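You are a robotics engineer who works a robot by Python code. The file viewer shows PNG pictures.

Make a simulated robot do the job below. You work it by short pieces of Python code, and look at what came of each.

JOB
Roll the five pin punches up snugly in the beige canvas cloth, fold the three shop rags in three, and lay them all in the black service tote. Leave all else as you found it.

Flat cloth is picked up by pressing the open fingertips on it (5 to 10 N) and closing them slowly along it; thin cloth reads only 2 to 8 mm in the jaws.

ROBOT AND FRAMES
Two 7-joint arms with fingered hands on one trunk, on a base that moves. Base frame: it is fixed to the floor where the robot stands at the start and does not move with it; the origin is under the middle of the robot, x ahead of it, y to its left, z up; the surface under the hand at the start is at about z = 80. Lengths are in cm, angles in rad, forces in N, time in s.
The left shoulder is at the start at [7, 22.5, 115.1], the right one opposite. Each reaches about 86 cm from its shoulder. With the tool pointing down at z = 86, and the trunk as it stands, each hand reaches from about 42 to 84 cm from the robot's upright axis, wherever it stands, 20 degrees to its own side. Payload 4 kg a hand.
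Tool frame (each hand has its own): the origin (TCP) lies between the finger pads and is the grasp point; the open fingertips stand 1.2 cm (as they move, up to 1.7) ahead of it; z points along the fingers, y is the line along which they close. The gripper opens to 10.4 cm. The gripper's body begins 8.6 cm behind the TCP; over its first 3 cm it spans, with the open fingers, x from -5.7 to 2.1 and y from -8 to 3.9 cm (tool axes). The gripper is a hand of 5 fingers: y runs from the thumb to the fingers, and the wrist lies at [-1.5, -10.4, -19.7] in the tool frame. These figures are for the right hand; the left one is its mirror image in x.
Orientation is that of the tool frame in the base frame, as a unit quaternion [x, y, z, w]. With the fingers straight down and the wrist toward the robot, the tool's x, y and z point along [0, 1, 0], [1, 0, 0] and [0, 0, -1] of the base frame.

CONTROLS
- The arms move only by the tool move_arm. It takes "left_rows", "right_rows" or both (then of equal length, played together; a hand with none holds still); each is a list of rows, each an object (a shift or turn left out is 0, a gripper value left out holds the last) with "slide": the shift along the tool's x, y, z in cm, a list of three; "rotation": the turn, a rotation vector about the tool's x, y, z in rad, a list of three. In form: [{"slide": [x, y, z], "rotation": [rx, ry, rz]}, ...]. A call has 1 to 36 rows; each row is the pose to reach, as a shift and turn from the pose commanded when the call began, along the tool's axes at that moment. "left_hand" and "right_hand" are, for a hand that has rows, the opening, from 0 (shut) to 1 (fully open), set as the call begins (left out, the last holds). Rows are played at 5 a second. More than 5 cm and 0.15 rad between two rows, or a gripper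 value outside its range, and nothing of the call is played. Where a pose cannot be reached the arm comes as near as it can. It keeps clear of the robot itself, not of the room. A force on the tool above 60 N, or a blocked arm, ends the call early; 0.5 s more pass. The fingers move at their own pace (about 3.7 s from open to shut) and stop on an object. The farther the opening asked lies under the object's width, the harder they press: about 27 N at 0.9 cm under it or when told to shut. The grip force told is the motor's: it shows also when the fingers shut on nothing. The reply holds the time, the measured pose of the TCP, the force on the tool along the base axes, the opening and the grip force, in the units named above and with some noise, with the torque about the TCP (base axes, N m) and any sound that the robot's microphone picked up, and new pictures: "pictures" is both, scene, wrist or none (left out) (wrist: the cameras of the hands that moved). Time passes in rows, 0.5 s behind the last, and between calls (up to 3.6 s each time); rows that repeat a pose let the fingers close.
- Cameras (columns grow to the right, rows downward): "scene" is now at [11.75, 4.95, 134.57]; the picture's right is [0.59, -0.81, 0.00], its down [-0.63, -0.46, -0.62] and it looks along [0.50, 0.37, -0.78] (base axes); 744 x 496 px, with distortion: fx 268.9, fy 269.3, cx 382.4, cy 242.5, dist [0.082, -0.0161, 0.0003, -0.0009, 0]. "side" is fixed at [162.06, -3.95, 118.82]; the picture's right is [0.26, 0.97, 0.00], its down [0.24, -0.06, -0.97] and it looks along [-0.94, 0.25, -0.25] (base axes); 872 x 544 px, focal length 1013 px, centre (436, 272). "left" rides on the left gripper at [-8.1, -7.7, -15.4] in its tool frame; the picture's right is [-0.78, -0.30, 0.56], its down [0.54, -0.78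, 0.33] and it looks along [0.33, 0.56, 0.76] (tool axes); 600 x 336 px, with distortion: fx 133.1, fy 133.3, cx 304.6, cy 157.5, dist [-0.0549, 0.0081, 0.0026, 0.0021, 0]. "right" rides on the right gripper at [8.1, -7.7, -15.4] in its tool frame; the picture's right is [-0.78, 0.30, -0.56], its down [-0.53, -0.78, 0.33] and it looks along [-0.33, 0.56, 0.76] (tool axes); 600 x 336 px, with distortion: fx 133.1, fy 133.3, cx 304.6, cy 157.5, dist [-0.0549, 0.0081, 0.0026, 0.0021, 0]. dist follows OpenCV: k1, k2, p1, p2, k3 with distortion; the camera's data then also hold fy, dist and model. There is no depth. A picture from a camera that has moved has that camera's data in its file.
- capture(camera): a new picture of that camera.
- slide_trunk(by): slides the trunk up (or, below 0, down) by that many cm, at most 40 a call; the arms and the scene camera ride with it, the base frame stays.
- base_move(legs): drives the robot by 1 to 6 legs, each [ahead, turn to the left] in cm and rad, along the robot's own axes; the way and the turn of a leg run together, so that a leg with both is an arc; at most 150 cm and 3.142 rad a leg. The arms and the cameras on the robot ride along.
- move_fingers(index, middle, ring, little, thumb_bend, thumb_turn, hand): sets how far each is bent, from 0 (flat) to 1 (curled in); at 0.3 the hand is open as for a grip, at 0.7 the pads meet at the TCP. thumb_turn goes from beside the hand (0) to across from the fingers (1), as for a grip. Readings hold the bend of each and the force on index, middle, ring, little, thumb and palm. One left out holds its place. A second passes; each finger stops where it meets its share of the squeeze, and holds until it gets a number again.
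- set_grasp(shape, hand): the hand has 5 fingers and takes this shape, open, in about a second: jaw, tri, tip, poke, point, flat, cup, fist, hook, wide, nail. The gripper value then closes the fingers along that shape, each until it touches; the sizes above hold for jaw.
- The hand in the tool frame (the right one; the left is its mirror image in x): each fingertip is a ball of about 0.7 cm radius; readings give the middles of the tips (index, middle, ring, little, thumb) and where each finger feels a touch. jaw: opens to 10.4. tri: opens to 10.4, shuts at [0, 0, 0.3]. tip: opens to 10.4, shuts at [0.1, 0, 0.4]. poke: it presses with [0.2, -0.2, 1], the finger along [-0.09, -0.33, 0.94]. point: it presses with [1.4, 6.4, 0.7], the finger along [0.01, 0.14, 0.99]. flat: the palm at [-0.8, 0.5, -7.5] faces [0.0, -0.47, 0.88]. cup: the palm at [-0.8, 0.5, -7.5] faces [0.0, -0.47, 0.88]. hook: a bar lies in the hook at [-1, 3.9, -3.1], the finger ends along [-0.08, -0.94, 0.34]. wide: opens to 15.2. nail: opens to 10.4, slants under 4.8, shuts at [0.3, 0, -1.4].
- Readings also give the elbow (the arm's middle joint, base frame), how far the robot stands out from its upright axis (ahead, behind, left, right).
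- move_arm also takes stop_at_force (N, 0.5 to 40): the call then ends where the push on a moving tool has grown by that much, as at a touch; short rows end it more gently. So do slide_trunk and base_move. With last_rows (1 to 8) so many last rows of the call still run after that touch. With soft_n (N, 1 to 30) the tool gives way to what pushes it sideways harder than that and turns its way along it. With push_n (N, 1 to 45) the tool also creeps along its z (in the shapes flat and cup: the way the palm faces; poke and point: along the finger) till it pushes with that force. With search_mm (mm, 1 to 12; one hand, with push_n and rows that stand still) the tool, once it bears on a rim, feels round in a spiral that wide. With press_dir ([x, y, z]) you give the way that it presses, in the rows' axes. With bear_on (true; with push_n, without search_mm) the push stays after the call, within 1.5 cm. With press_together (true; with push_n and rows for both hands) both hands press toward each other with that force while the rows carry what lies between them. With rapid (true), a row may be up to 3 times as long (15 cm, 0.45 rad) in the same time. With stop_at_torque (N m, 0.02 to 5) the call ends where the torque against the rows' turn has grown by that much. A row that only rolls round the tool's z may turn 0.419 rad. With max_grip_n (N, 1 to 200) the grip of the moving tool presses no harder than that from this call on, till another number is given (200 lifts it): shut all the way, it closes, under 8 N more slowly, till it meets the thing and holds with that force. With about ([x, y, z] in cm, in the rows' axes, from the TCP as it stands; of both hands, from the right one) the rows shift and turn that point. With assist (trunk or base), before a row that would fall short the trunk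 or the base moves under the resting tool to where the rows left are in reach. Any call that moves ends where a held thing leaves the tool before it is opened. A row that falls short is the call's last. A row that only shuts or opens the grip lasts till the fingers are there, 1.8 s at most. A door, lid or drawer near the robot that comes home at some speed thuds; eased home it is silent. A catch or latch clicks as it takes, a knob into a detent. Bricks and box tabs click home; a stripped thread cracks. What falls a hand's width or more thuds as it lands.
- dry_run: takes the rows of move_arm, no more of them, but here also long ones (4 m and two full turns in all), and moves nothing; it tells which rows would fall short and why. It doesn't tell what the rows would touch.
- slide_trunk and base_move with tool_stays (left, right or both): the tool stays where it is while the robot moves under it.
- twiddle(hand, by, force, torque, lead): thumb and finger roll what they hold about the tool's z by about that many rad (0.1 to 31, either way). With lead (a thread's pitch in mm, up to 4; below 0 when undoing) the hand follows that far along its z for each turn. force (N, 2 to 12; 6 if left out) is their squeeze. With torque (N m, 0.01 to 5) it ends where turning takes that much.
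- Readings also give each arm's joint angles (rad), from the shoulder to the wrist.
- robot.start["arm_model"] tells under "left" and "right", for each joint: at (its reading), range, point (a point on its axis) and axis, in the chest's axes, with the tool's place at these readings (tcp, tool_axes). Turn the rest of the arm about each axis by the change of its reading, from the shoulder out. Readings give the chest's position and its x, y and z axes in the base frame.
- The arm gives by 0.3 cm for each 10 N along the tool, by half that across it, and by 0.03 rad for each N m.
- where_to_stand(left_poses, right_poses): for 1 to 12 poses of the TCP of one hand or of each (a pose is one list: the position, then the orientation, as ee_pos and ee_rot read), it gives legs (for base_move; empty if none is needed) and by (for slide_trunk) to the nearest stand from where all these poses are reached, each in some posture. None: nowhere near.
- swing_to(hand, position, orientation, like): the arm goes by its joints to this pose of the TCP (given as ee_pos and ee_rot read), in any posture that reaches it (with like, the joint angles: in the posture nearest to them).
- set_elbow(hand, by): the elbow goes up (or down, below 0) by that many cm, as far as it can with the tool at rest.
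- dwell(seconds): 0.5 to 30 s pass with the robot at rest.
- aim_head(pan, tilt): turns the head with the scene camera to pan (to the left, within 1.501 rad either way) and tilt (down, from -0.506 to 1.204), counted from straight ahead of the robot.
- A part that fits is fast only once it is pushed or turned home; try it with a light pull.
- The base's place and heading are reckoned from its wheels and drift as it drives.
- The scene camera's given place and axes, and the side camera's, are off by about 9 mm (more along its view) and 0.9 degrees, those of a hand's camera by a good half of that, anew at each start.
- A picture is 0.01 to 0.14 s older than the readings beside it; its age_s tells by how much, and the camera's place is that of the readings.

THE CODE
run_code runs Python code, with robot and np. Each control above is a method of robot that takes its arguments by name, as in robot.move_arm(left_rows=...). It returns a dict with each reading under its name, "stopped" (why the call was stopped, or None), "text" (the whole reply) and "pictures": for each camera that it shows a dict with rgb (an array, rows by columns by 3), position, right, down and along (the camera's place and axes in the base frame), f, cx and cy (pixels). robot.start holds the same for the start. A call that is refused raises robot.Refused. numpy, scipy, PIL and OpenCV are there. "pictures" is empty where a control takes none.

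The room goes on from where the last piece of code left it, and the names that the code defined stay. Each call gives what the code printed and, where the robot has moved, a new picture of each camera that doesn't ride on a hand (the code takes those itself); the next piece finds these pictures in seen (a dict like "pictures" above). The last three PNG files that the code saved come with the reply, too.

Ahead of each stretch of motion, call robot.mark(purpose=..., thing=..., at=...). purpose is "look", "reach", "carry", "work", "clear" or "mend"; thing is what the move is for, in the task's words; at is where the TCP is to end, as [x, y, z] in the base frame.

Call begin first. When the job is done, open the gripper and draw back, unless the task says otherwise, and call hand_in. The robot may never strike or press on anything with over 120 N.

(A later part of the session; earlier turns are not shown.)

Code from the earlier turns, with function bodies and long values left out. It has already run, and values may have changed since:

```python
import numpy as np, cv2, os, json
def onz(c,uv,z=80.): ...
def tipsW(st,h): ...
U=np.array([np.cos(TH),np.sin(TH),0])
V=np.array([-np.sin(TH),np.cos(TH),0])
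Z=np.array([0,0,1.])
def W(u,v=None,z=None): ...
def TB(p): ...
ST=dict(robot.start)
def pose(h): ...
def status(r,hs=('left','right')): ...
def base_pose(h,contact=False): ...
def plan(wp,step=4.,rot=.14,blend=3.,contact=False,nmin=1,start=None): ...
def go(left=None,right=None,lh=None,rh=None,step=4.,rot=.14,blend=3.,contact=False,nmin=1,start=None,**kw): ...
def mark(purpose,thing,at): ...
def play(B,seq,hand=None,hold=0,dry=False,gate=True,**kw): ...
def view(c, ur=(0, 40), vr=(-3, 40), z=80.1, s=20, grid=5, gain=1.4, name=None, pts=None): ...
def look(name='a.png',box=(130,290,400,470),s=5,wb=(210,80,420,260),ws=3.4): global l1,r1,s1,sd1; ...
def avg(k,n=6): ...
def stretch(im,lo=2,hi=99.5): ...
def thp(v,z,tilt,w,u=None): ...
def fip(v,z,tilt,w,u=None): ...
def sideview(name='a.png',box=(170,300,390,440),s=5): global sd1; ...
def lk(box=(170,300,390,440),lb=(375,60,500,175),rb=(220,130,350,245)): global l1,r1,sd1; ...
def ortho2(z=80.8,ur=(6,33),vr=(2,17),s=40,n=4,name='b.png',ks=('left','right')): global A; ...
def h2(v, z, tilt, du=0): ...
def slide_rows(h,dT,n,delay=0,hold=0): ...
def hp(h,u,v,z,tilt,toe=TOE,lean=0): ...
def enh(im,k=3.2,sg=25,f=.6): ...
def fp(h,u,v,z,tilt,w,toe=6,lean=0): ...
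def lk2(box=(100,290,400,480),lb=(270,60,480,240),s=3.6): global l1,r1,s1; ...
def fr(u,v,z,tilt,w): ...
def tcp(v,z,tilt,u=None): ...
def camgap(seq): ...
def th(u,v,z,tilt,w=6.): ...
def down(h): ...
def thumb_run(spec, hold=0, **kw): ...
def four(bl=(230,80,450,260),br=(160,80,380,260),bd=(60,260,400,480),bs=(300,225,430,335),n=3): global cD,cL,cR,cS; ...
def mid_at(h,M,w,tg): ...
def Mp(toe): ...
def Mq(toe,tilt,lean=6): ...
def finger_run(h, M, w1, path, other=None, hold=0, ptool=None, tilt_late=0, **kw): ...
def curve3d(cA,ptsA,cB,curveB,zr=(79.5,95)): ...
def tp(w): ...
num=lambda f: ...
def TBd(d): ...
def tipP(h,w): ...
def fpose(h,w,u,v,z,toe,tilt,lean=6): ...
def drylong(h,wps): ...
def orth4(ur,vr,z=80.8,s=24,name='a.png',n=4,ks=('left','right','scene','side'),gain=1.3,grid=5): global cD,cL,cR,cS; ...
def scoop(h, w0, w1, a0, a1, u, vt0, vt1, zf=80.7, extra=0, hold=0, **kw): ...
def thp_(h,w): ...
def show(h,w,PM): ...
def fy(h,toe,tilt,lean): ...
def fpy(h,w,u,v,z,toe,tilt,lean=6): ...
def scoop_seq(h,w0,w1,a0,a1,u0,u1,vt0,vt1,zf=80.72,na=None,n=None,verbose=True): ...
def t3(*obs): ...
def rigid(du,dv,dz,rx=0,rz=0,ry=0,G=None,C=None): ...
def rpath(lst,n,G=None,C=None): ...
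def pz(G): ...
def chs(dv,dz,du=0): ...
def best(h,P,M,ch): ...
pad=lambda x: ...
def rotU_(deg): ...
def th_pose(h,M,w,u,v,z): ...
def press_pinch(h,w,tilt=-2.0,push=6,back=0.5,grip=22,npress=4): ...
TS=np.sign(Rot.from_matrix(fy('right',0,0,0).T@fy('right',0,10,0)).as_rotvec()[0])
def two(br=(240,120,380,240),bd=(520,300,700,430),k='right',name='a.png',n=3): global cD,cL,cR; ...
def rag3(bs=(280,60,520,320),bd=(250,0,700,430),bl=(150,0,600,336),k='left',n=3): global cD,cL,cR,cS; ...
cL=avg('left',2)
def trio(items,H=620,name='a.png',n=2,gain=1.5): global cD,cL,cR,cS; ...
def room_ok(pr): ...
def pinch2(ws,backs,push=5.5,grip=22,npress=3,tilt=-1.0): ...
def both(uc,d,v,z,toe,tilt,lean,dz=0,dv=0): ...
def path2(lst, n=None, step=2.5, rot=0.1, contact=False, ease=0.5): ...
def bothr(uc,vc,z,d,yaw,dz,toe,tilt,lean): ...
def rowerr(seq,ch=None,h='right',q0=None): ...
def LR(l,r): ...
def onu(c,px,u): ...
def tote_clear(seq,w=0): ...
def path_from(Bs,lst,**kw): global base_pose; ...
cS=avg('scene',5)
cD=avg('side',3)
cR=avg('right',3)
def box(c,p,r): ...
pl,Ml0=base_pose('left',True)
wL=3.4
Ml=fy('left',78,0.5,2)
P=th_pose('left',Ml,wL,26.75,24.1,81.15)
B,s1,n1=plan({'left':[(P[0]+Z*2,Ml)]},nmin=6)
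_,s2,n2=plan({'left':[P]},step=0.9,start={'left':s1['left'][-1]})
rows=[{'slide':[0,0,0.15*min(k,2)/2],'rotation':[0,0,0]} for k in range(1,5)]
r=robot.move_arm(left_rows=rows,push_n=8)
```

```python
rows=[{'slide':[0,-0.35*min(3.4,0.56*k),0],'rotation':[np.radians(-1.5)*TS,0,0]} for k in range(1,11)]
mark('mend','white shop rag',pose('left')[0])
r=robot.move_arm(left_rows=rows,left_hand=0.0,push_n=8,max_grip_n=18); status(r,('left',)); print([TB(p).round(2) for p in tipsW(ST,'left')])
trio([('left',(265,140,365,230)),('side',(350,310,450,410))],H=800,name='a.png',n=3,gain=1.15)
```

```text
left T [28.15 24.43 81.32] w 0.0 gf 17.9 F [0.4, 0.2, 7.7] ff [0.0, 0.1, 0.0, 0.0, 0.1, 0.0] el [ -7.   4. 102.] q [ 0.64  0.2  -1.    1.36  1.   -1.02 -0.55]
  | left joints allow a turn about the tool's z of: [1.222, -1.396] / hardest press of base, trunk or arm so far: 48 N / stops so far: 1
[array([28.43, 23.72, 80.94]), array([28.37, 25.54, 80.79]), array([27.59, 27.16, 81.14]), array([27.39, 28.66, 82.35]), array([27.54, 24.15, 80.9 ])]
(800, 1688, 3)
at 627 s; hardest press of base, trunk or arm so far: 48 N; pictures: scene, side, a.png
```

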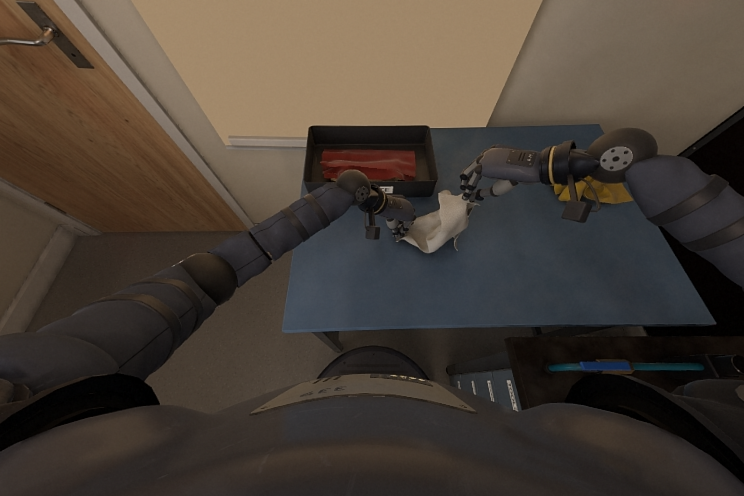

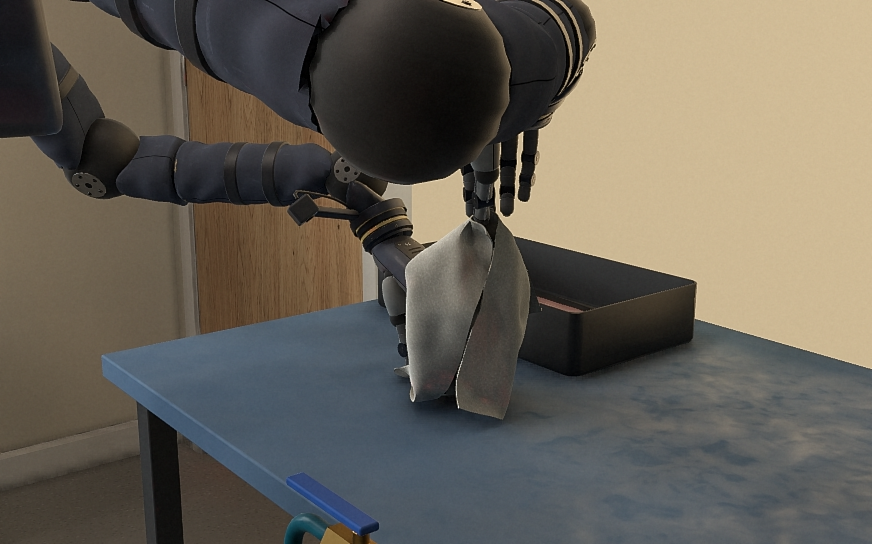

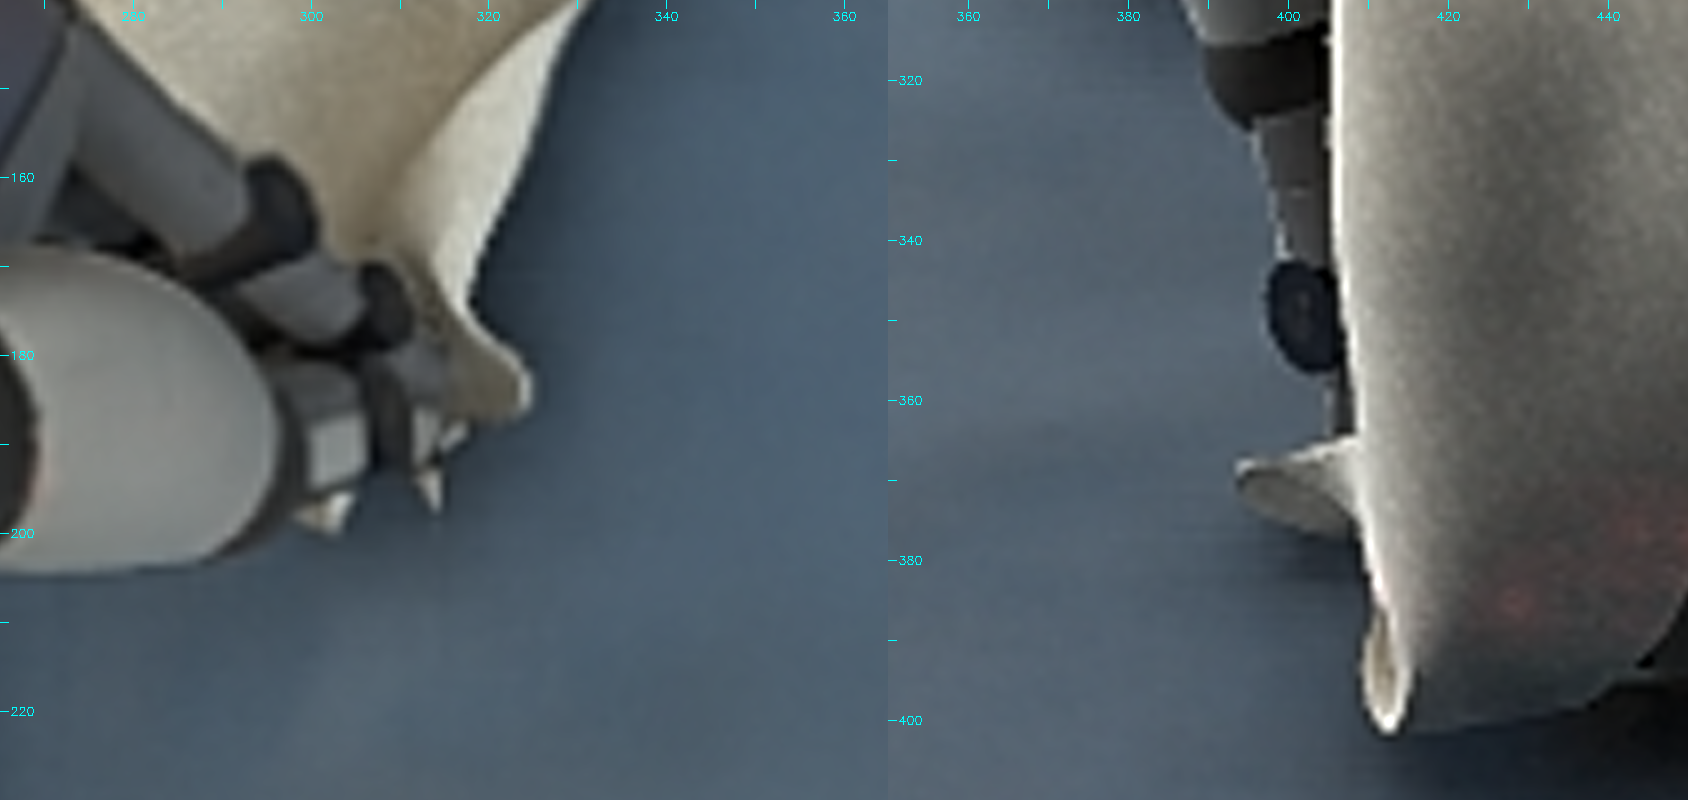

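```python
pl,Ml0=base_pose('left',True)
wl=[(pl+Z*2,Ml0),(W(25,23,86),fy('left',68,-6,4))]
mark('work','white shop rag',wl[-1][0])
r=go(left=wl,step=1.3,blend=1.5,contact=True)
trio([('scene',(375,170,495,270)),('side',(360,200,580,440))],H=800,name='a.png',n=3,gain=1.2)
trio([('left',(270,30,450,220)),('right',(200,130,360,290))],H=800,name='b.png',n=3,gain=1.1)
```

```text
left T [24.91 22.92 85.91] w 0.0 gf 18.6 F [-1.0, 0.2, 1.7] ff [0.0, 0.0, 0.0, 0.0, 0.0, 0.0] el [-12.   1. 101.] q [ 0.56  0.35 -0.91  1.66  0.92 -1.03 -0.3 ]
  | left joints allow a turn about the tool's z of: [2.793, -1.571] / hardest press of base, trunk or arm so far: 48 N / stops so far: 1
(800, 1693, 3)
(800, 1557, 3)
at 630 s; hardest press of base, trunk or arm so far: 48 N; pictures: scene, side, a.png, b.png
```

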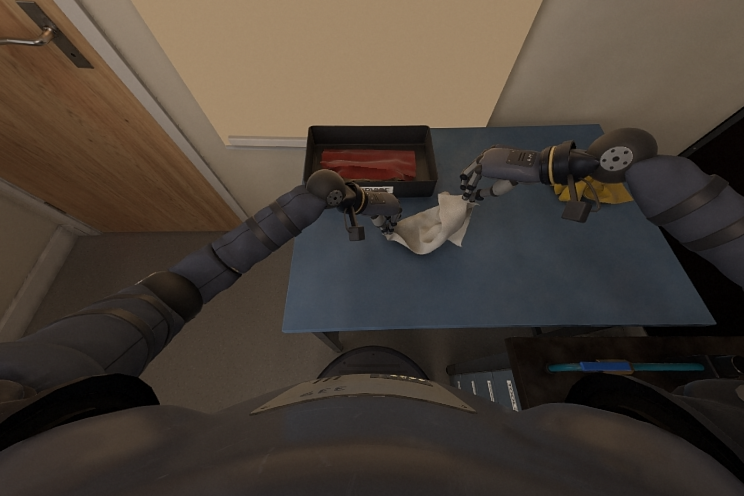

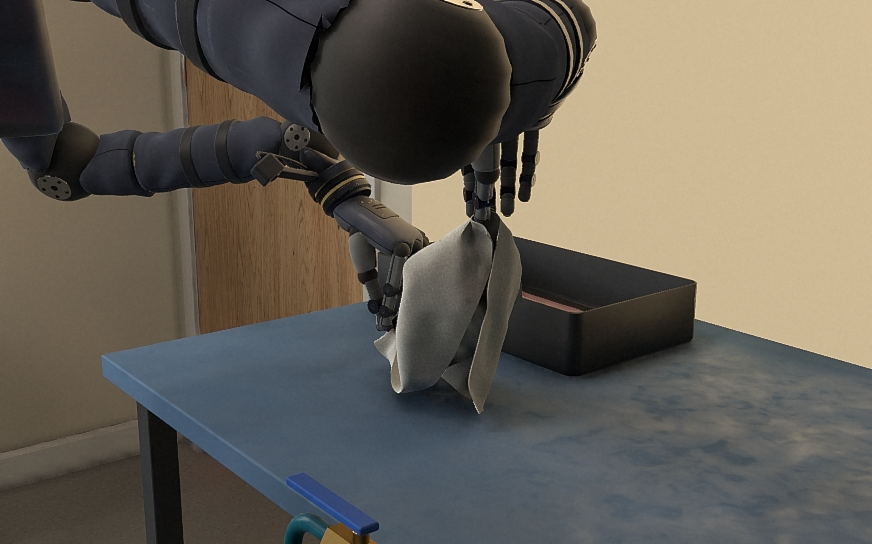

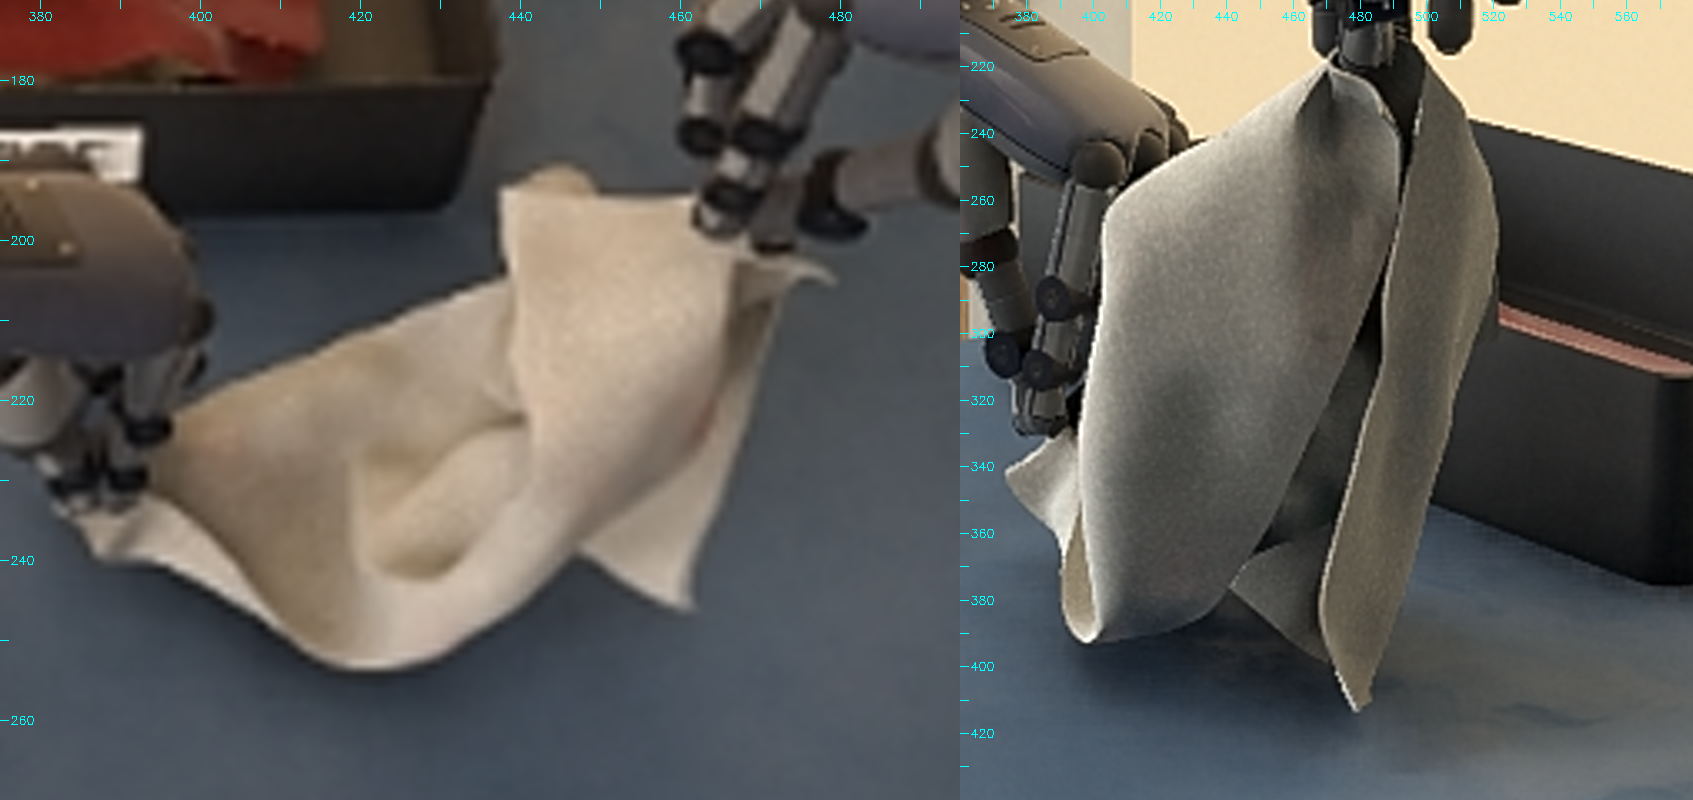

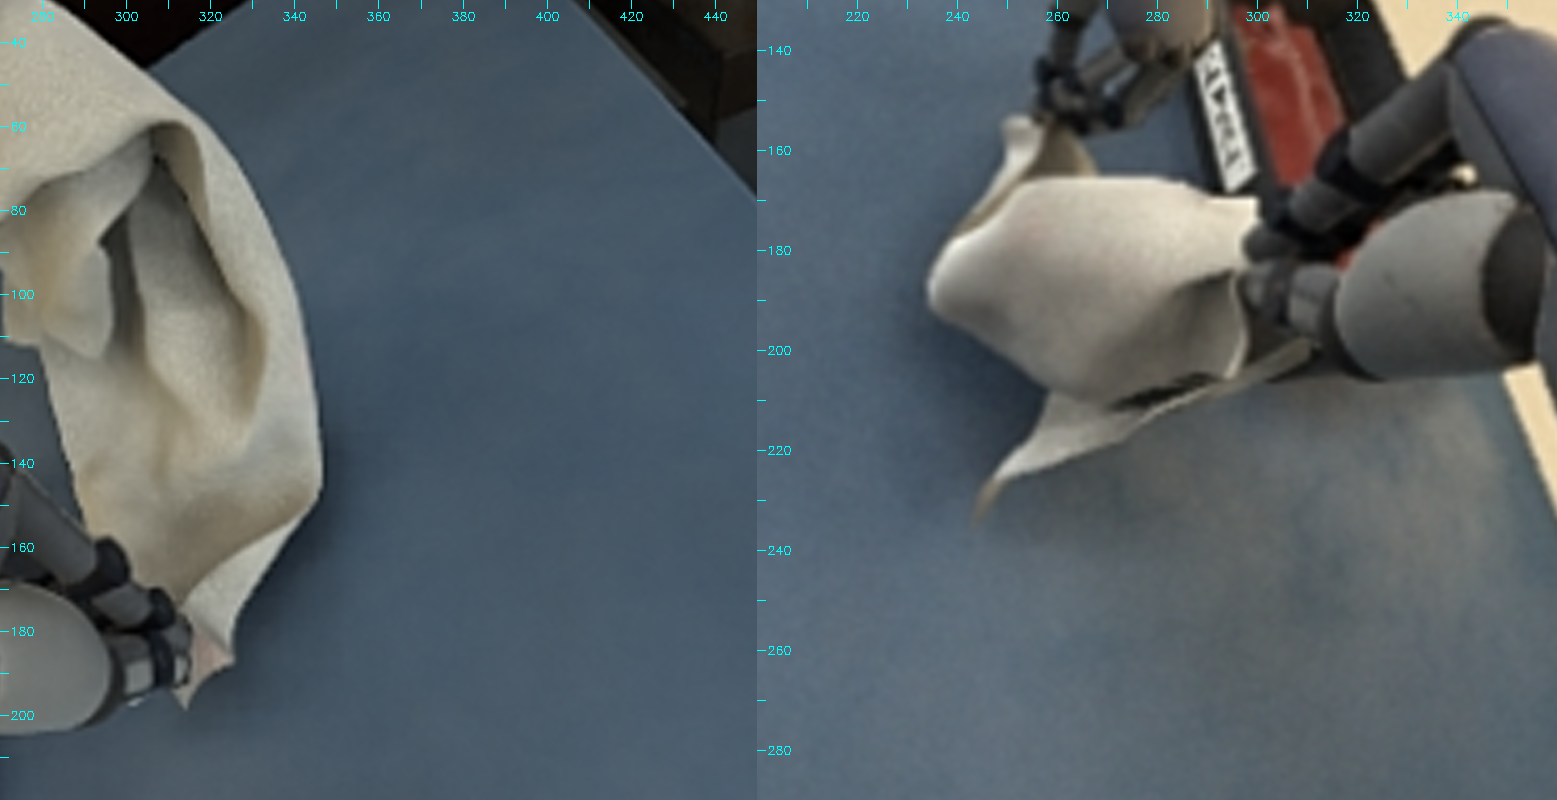

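```python
print('Q',t3((cD,(479,414)),(cS,(461,246)),(cR,(244,235))))
print('bottom',curve3d(cD,[(465,395),(452,385),(442,377)],cS,[(461,246),(454,243),(447,238),(440,234)]))
print('up edge',curve3d(cD,[(469,385),(476,345),(486,300),(492,260)],cS,[(461,246),(462,238),(465,228),(469,216),(473,206)],zr=(80,102)))
wr=[(W(45,30,96),fy('right',55,-16,0)),(W(48.5,36,89),fy('right',45,-14,0)),(W(50,38.5,84),fy('right',40,-12,0))]
wl=[(W(24.5,23,84),fy('left',62,-6,4))]
B,seq,n=plan({'right':wr,'left':wl},step=2.0,rot=0.09,blend=3)
print(np.round([np.linalg.norm(a[0]-b[0]) for a,b in zip(seq['left'],seq['right'])],1),tote_clear({'right':seq['right']}))
pr=play(B,seq,dry=True); print(pr['right']['Q'][::2,3:7].round(2).tolist())
```

```text
Q [44.5 19.7 82.2]
bottom [[43.6 18.5 84.   1.5]
 [43.  17.5 85.1  3.6]
 [42.4 16.7 85.9  5.2]]
up edge [[43.6 19.  84.9  0.1]
 [43.2 20.1 88.5  0.3]
 [43.2 21.3 92.7  0.4]
 [43.2 21.9 96.4  0.2]]
[22.1 22.2 22.5 22.9 23.4 24.  24.6 25.1 25.8 26.6 27.4 28.2 28.9 29.5 29.8] {'right': (np.float64(7.2), 12, np.int64(13), array([47. , 39.1, 90.3]))}
 pred right n 15 err 0.0 margin 0.53 q [ 0.66  0.72 -0.77  1.15  1.56 -0.71 -0.85] elbow end [ 64.  -2. 108.] min [ 64.  -9. 108.] max [ 72.  -2. 115.]
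 pred left n 15 err 0.0 margin 0.75 q [ 0.49  0.35 -0.9   1.66  0.81 -0.97 -0.2 ] elbow end [-12.  -0. 100.] min [-12.  -0. 100.] max [-12.   1. 101.]
 dry: None | every row is in reach
[[1.98, 1.68, -0.83, -0.62], [1.86, 1.68, -0.83, -0.67], [1.74, 1.67, -0.83, -0.72], [1.62, 1.65, -0.82, -0.75], [1.5, 1.62, -0.79, -0.77], [1.37, 1.59, -0.76, -0.79], [1.23, 1.57, -0.73, -0.83], [1.15, 1.56, -0.71, -0.85]]
at 630 s; hardest press of base, trunk or arm so far: 48 N; pictures: scene, side
```

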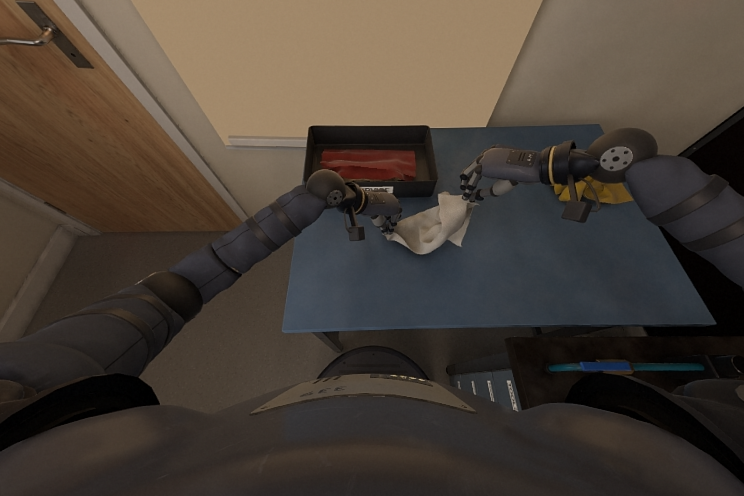

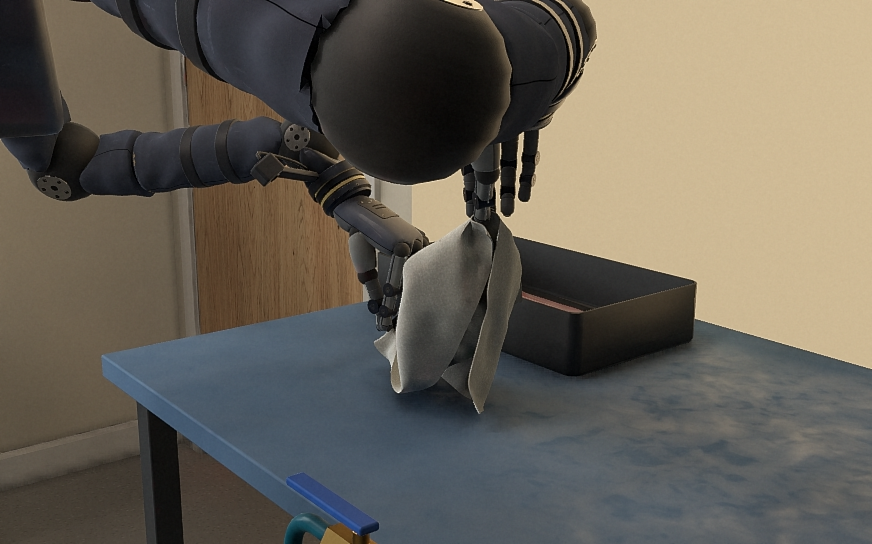

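```python
print(curve3d(cD,[(484,402),(490,382),(497,357),(505,325),(515,300)],cS,[(461,246),(454,243),(447,238),(440,234),(430,228)],zr=(80,102)))
print(curve3d(cR,[(247,227),(251,222),(256,217),(258,210)],cS,[(461,246),(454,243),(447,238),(440,234),(430,228)],zr=(80,102)))
print('P far edge',curve3d(cL,[(292,157),(286,135),(281,113)],cS,[(397,222),(415,214),(438,205)],zr=(80,102)))
trio([('left',(220,0,380,220))],H=1000,name='a.png',n=4,gain=1.15)
```

```text
[[40.4 23.7 81.1  0. ]
 [37.6 26.9 81.6  3.8]
 [38.  27.5 84.3 11.5]
 [38.3 28.2 87.7 21.6]
 [38.9 29.  90.4 31.1]]
[[43.2 20.1 82.8  0.1]
 [42.2 21.2 82.3  0.1]
 [41.1 22.7 81.7  0.1]
 [39.8 22.9 82.7  0.1]]
P far edge [[28.6 24.5 88.1  0. ]
 [29.8 23.2 91.5  0.1]
 [29.2 20.9 95.1  0.1]]
(1000, 727, 3)
at 630 s; hardest press of base, trunk or arm so far: 48 N; pictures: a.png
```

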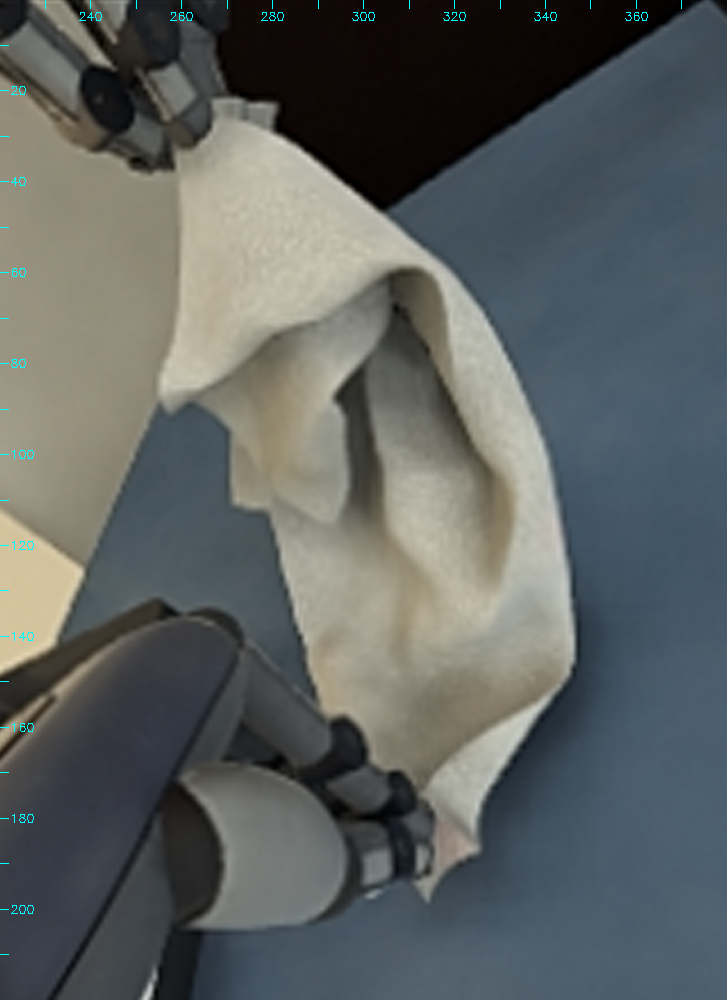

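```python
mark('work','white shop rag',wr[-1][0])
r=play(B,seq)
orth4((15,60),(8,46),z=80.8,s=18,name='a.png',gain=1.15)
trio([('side',(340,270,700,450))],H=750,name='b.png',n=3,gain=1.2)
```

```text
right T [50.01 38.52 84.01] w 0.0 gf 18.0 F [-0.1, -1.9, 0.6] ff [0.0, 0.1, 0.1, 0.0, 0.0, 0.0] el [ 64.  -2. 108.] q [ 0.66  0.72 -0.77  1.15  1.55 -0.71 -0.84]
left T [24.48 23.07 83.97] w 0.0 gf 17.9 F [-1.2, -0.8, 2.2] ff [0.0, 0.0, 0.0, 0.0, 0.1, 0.0] el [-12.  -0. 100.] q [ 0.5   0.35 -0.9   1.66  0.82 -0.98 -0.21]
  | left joints allow a turn about the tool's z of: [2.967, -1.396] / right joints allow a turn about the tool's z of: [0.175, -0.873] / hardest press of base, trunk or arm so far: 48 N / stops so far: 1
(750, 1500, 3)
at 634 s; hardest press of base, trunk or arm so far: 48 N; pictures: scene, side, a.png, b.png
```

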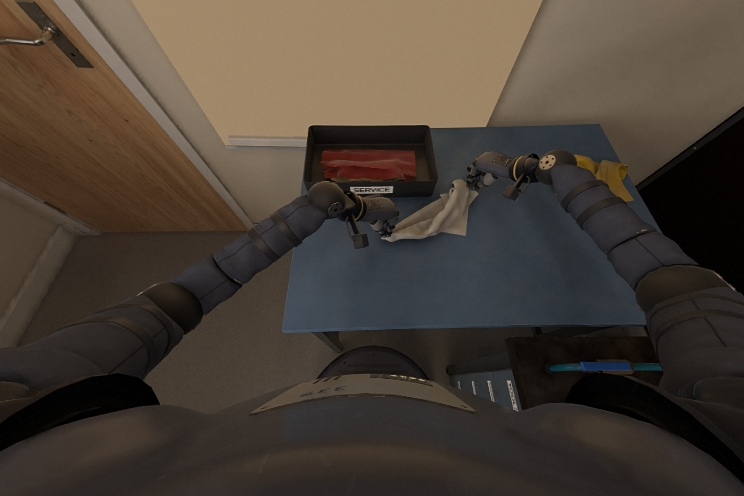

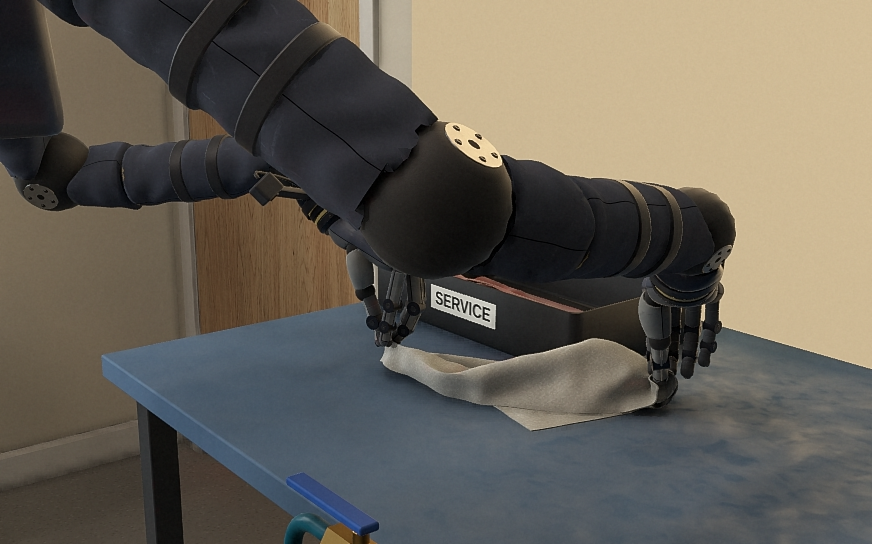

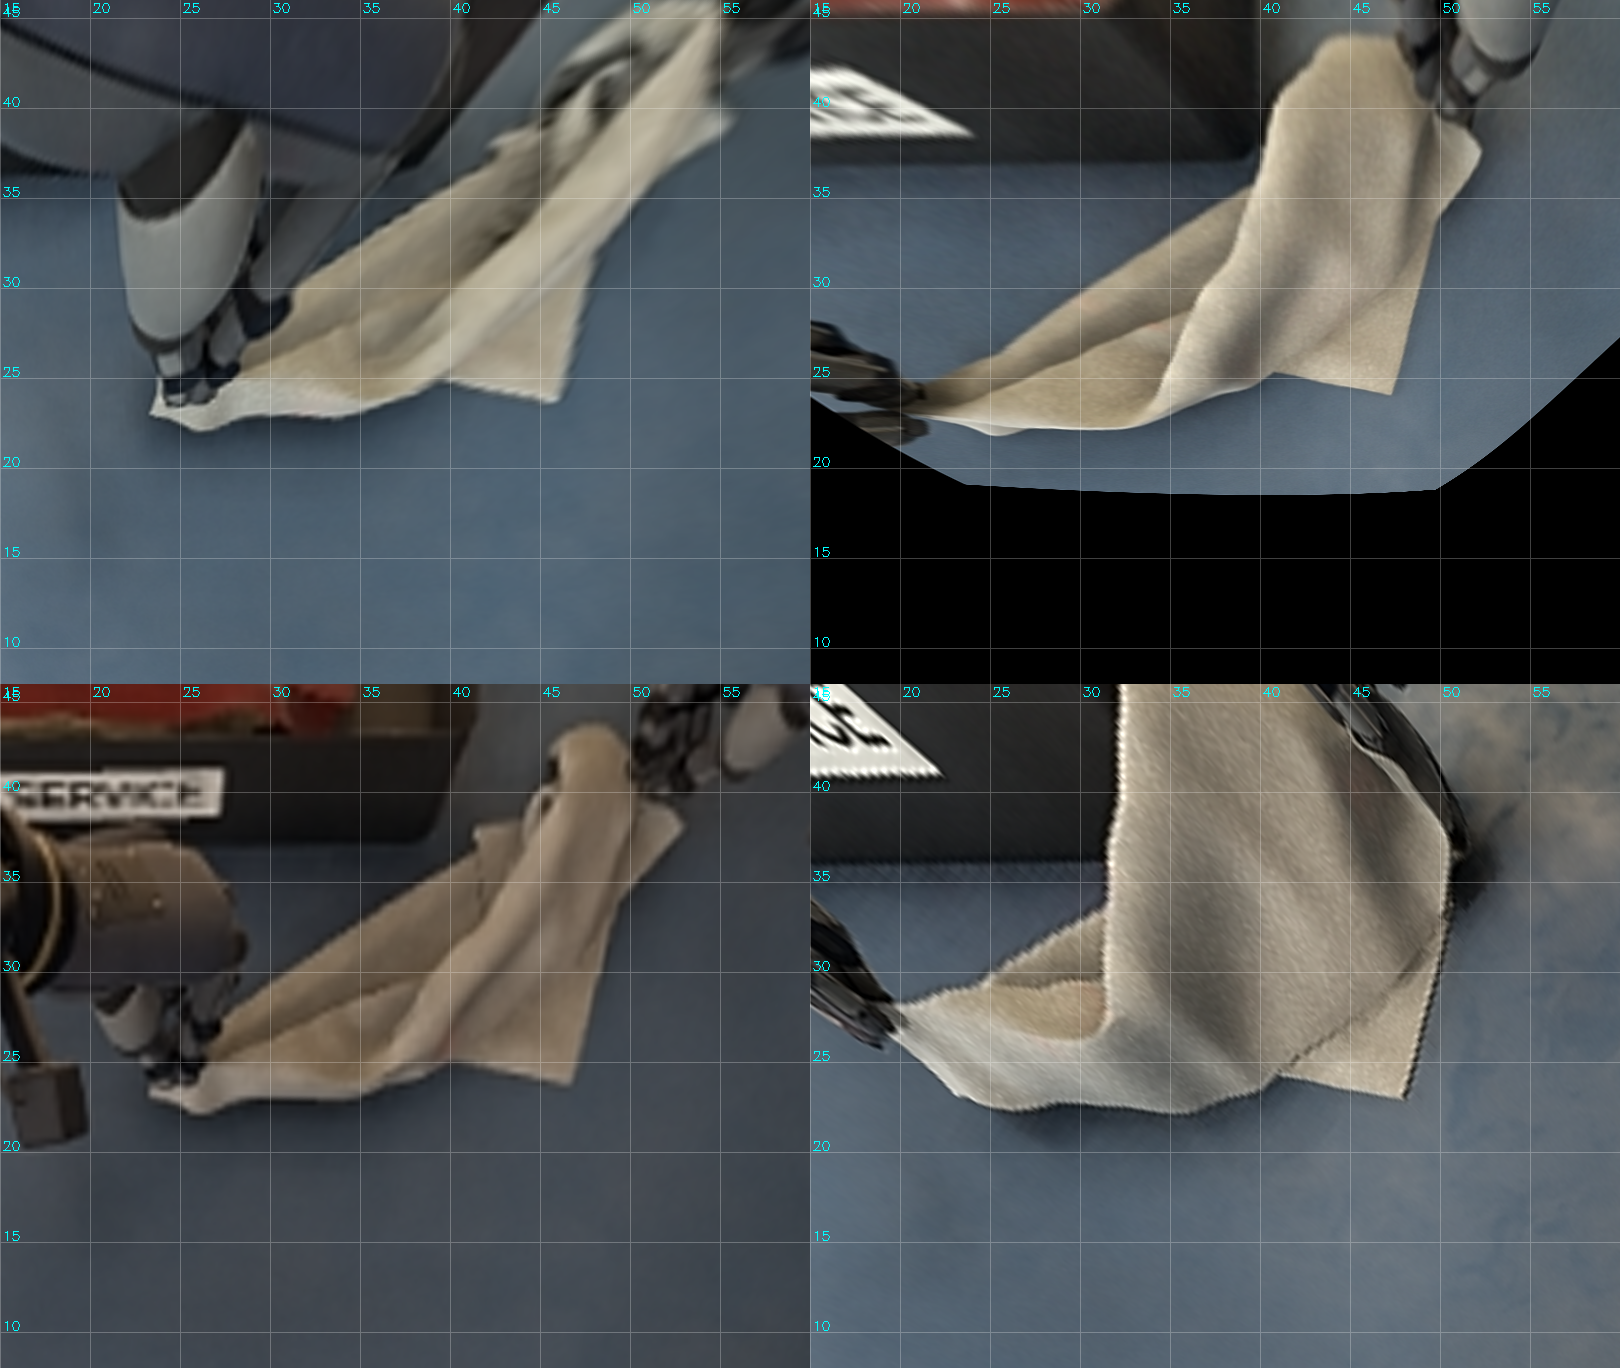

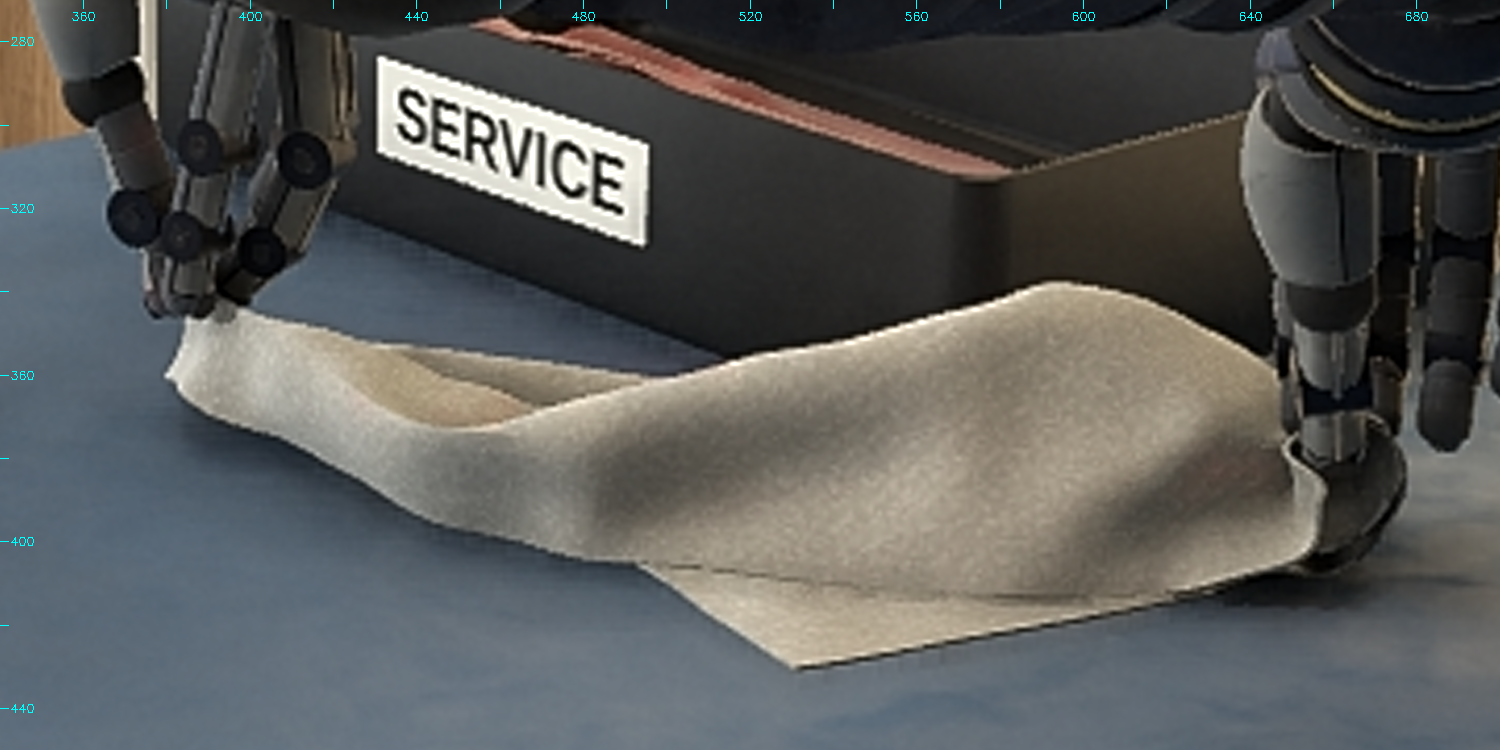

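```python
print(t3((cD,(530.5,430.5)),(cS,(466,235.5))), TB(onz(cD,[(530.5,430.5)],80.15)[0]))
wR=3.4; Mr=fy('right',48,0,2); Ph=th_pose('right',Mr,wR,46.6,24.0,86.5)
p0,M0=pose('right')
B,sl,nl=plan({'left':[(W(23.2,28,84.5),fy('left',60,-6,4))]},step=1.4)
mark('work','white shop rag',sl['left'][-1][0]); r=play(B,sl)
B,s2,n2=plan({'right':[(p0+Z*3.5+U*0.7,M0),(W(49,33,91),fy('right',44,-6,1)),Ph]},step=2.0,blend=3)
seq={'right':[(p0+Z*0.05*k,M0) for k in range(1,6)]+s2['right']}
mark('reach','white shop rag',Ph[0]); r=play(B,seq,{'right':wR/10.4})
orth4((15,60),(8,46),z=80.3,s=18,name='a.png',gain=1.15)
```

```text
[47.  23.9 80.3] [46.84  23.999 80.15 ]
left T [23.23 28.   84.54] w 0.0 gf 18.0 F [-0.9, 0.1, 1.9] ff [0.1, 0.0, 0.0, 0.0, 0.0, 0.0] el [-11.   2. 101.] q [ 0.57  0.33 -0.87  1.53  0.88 -0.96 -0.27]
  | left joints allow a turn about the tool's z of: [1.92, -1.396] / hardest press of base, trunk or arm so far: 48 N / stops so far: 1
right T [44.75 25.65 86.83] w 3.42 gf 0.1 F [-0.1, -0.9, 0.8] ff [0.0, 0.0, 0.0, 0.1, 0.1, 0.0] el [ 69.  -6. 111.] q [ 0.59  0.96 -0.9   1.72  1.29 -0.85 -0.36]
  | right joints allow a turn about the tool's z of: [2.094, -2.793] / hardest press of base, trunk or arm so far: 48 N / stops so far: 1
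at 640 s; hardest press of base, trunk or arm so far: 48 N; pictures: scene, side, a.png
```

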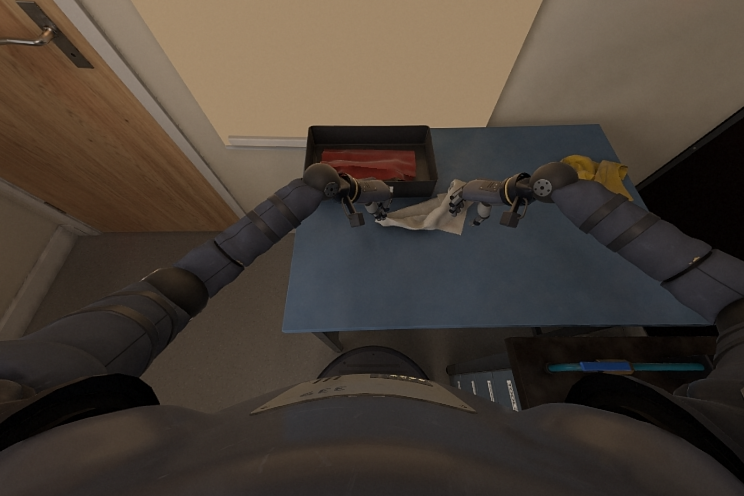

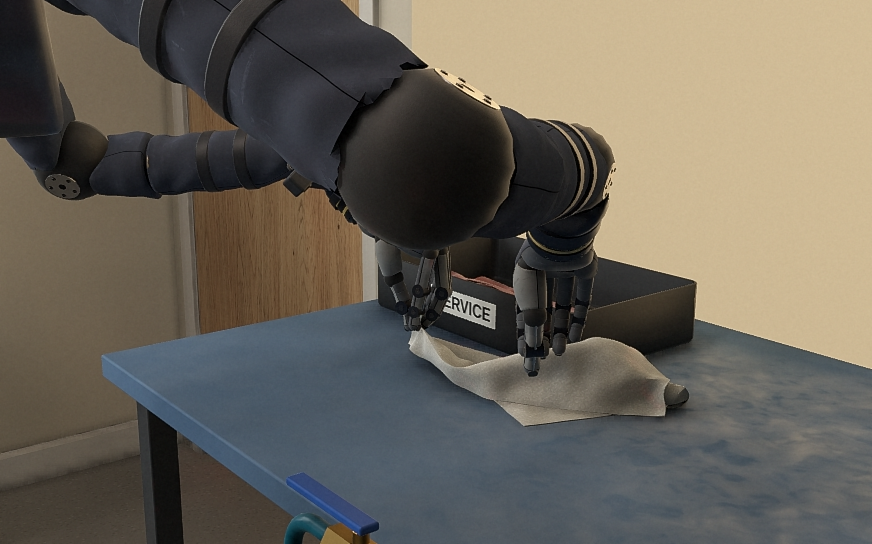

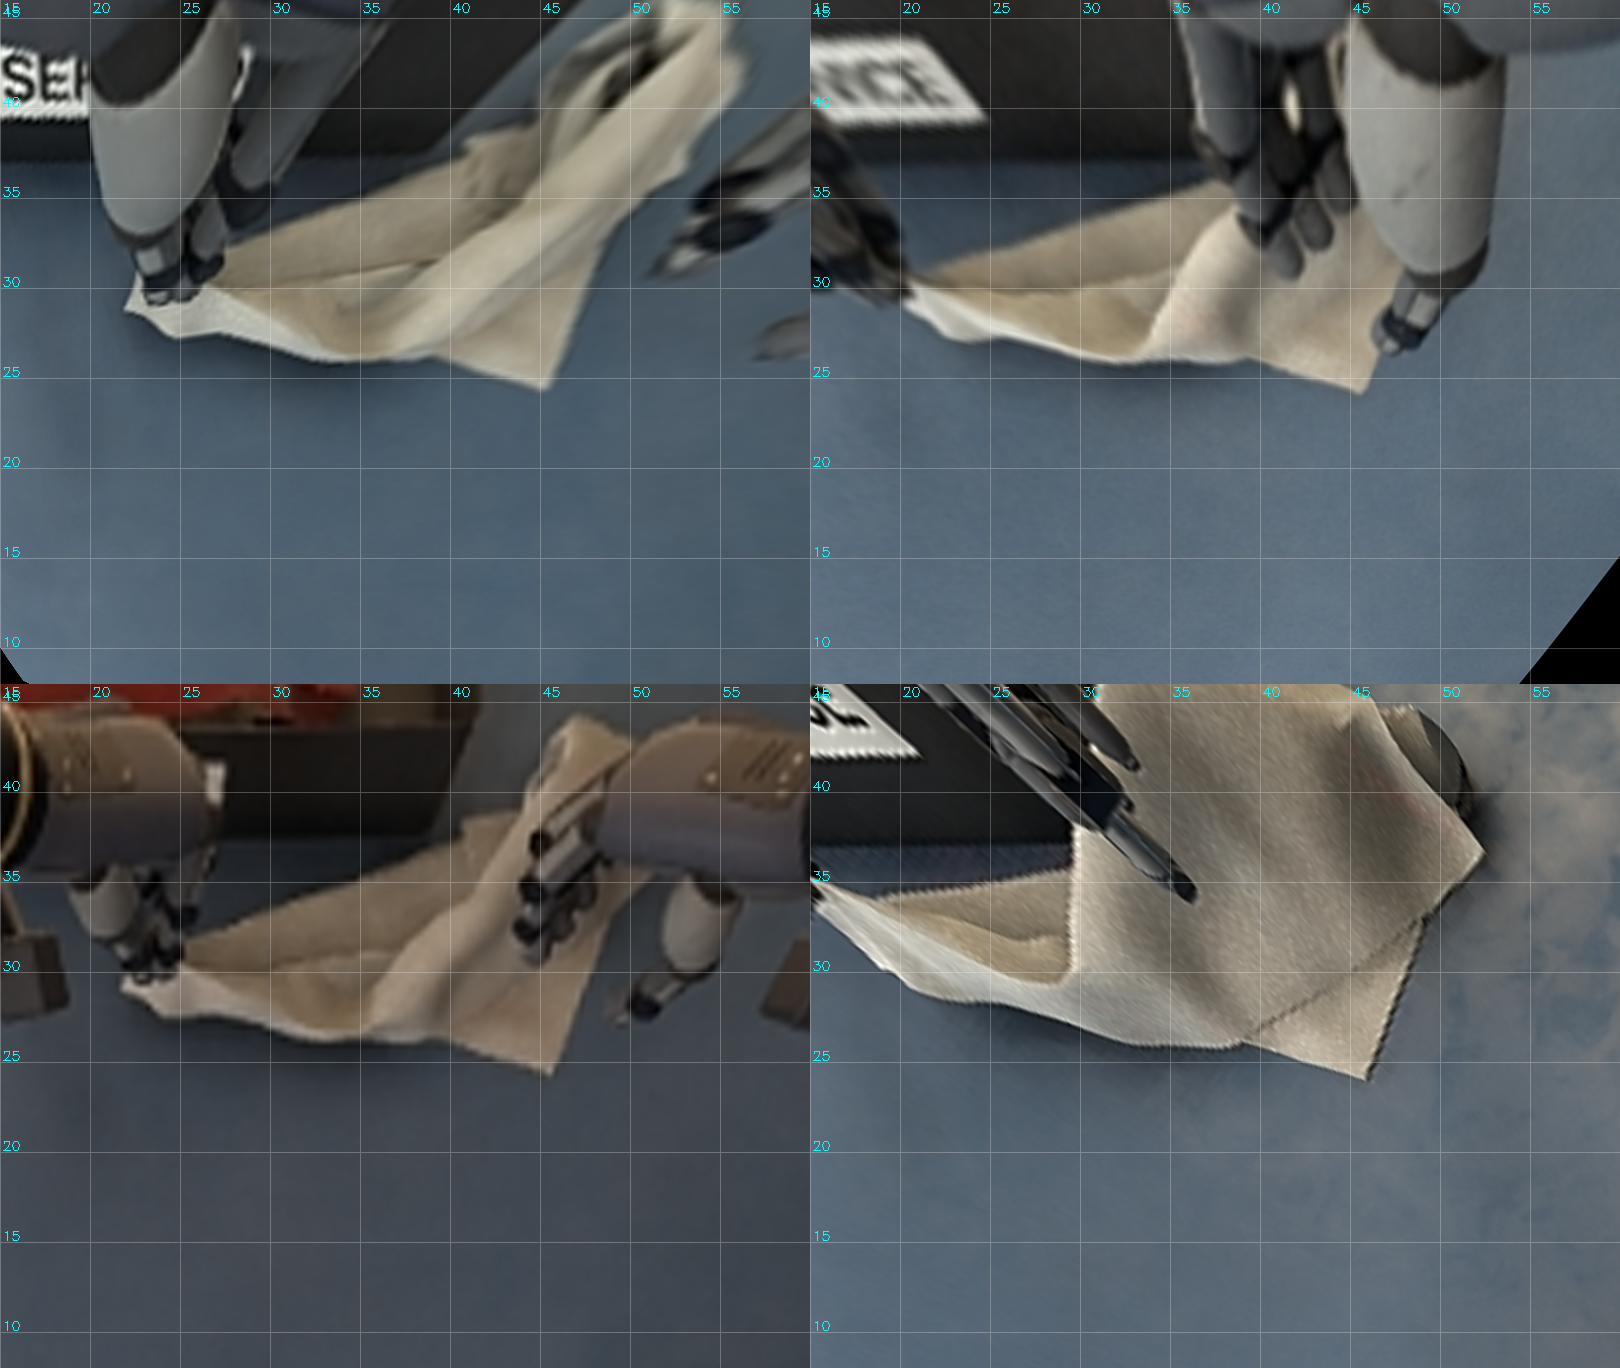

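```python
Qw=TB(onz(cD,[(524,426)],80.2)[0]); print(Qw)
wR=2.7; Mr=fy('right',29,-1,2); P=th_pose('right',Mr,wR,45.35,24.8,81.1); show('right',wR,P)
B,seq,n=plan({'right':[(P[0]+Z*2.0-V*0.6+U*0.3,Mr),P]},step=1.2,rot=0.09,blend=1.2)
mark('reach','white shop rag',P[0])
r=play(B,seq,{'right':wR/10.4})
rows=[{'slide':[0,0,0.15*min(k,2)/2],'rotation':[0,0,0]} for k in range(1,4)]
r=robot.move_arm(right_rows=rows,push_n=8); status(r,('right',)); print([TB(p).round(2) for p in tipsW(ST,'right')])
trio([('right',(260,140,360,230)),('side',(470,350,590,440))],H=750,name='a.png',n=3,gain=1.15)
```

```text
[45.751 24.169 80.2  ]
right TCP [44.3 26.7 81.4] mid [44.3 29.  81. ] idx [42.8 28.2 81.1] ring [45.8 29.9 81.4] th [45.4 24.8 81.1] cam [41.6 16.  97. ] wr [ 51.4  18.3 100.9]
right T [44.34 26.75 81.41] w 2.73 gf 0.1 F [-0.1, -0.3, 1.5] ff [0.0, 0.0, 0.1, 0.0, 0.0, 0.0] el [ 68.  -7. 108.] q [ 0.47  0.88 -0.9   1.69  0.86 -0.72  0.15]
  | right joints allow a turn about the tool's z of: [2.443, -2.967] / hardest press of base, trunk or arm so far: 48 N / stops so far: 1
right T [44.32 26.76 81.28] w 2.75 gf 0.0 F [0.0, -0.9, 7.5] ff [0.0, 0.0, 0.0, 0.1, 0.1, 0.0] el [ 68.  -7. 108.] q [ 0.47  0.88 -0.9   1.68  0.86 -0.72  0.15]
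  | right joints allow a turn about the tool's z of: [2.618, -2.967] / hardest press of base, trunk or arm so far: 48 N / stops so far: 1
[array([42.92, 28.23, 80.91]), array([44.26, 29.12, 80.95]), array([45.65, 29.86, 81.2 ]), array([46.86, 30.94, 82.38]), array([45.38, 25.02, 80.98])]
(750, 1833, 3)
at 642 s; hardest press of base, trunk or arm so far: 48 N; pictures: scene, side, a.png
```

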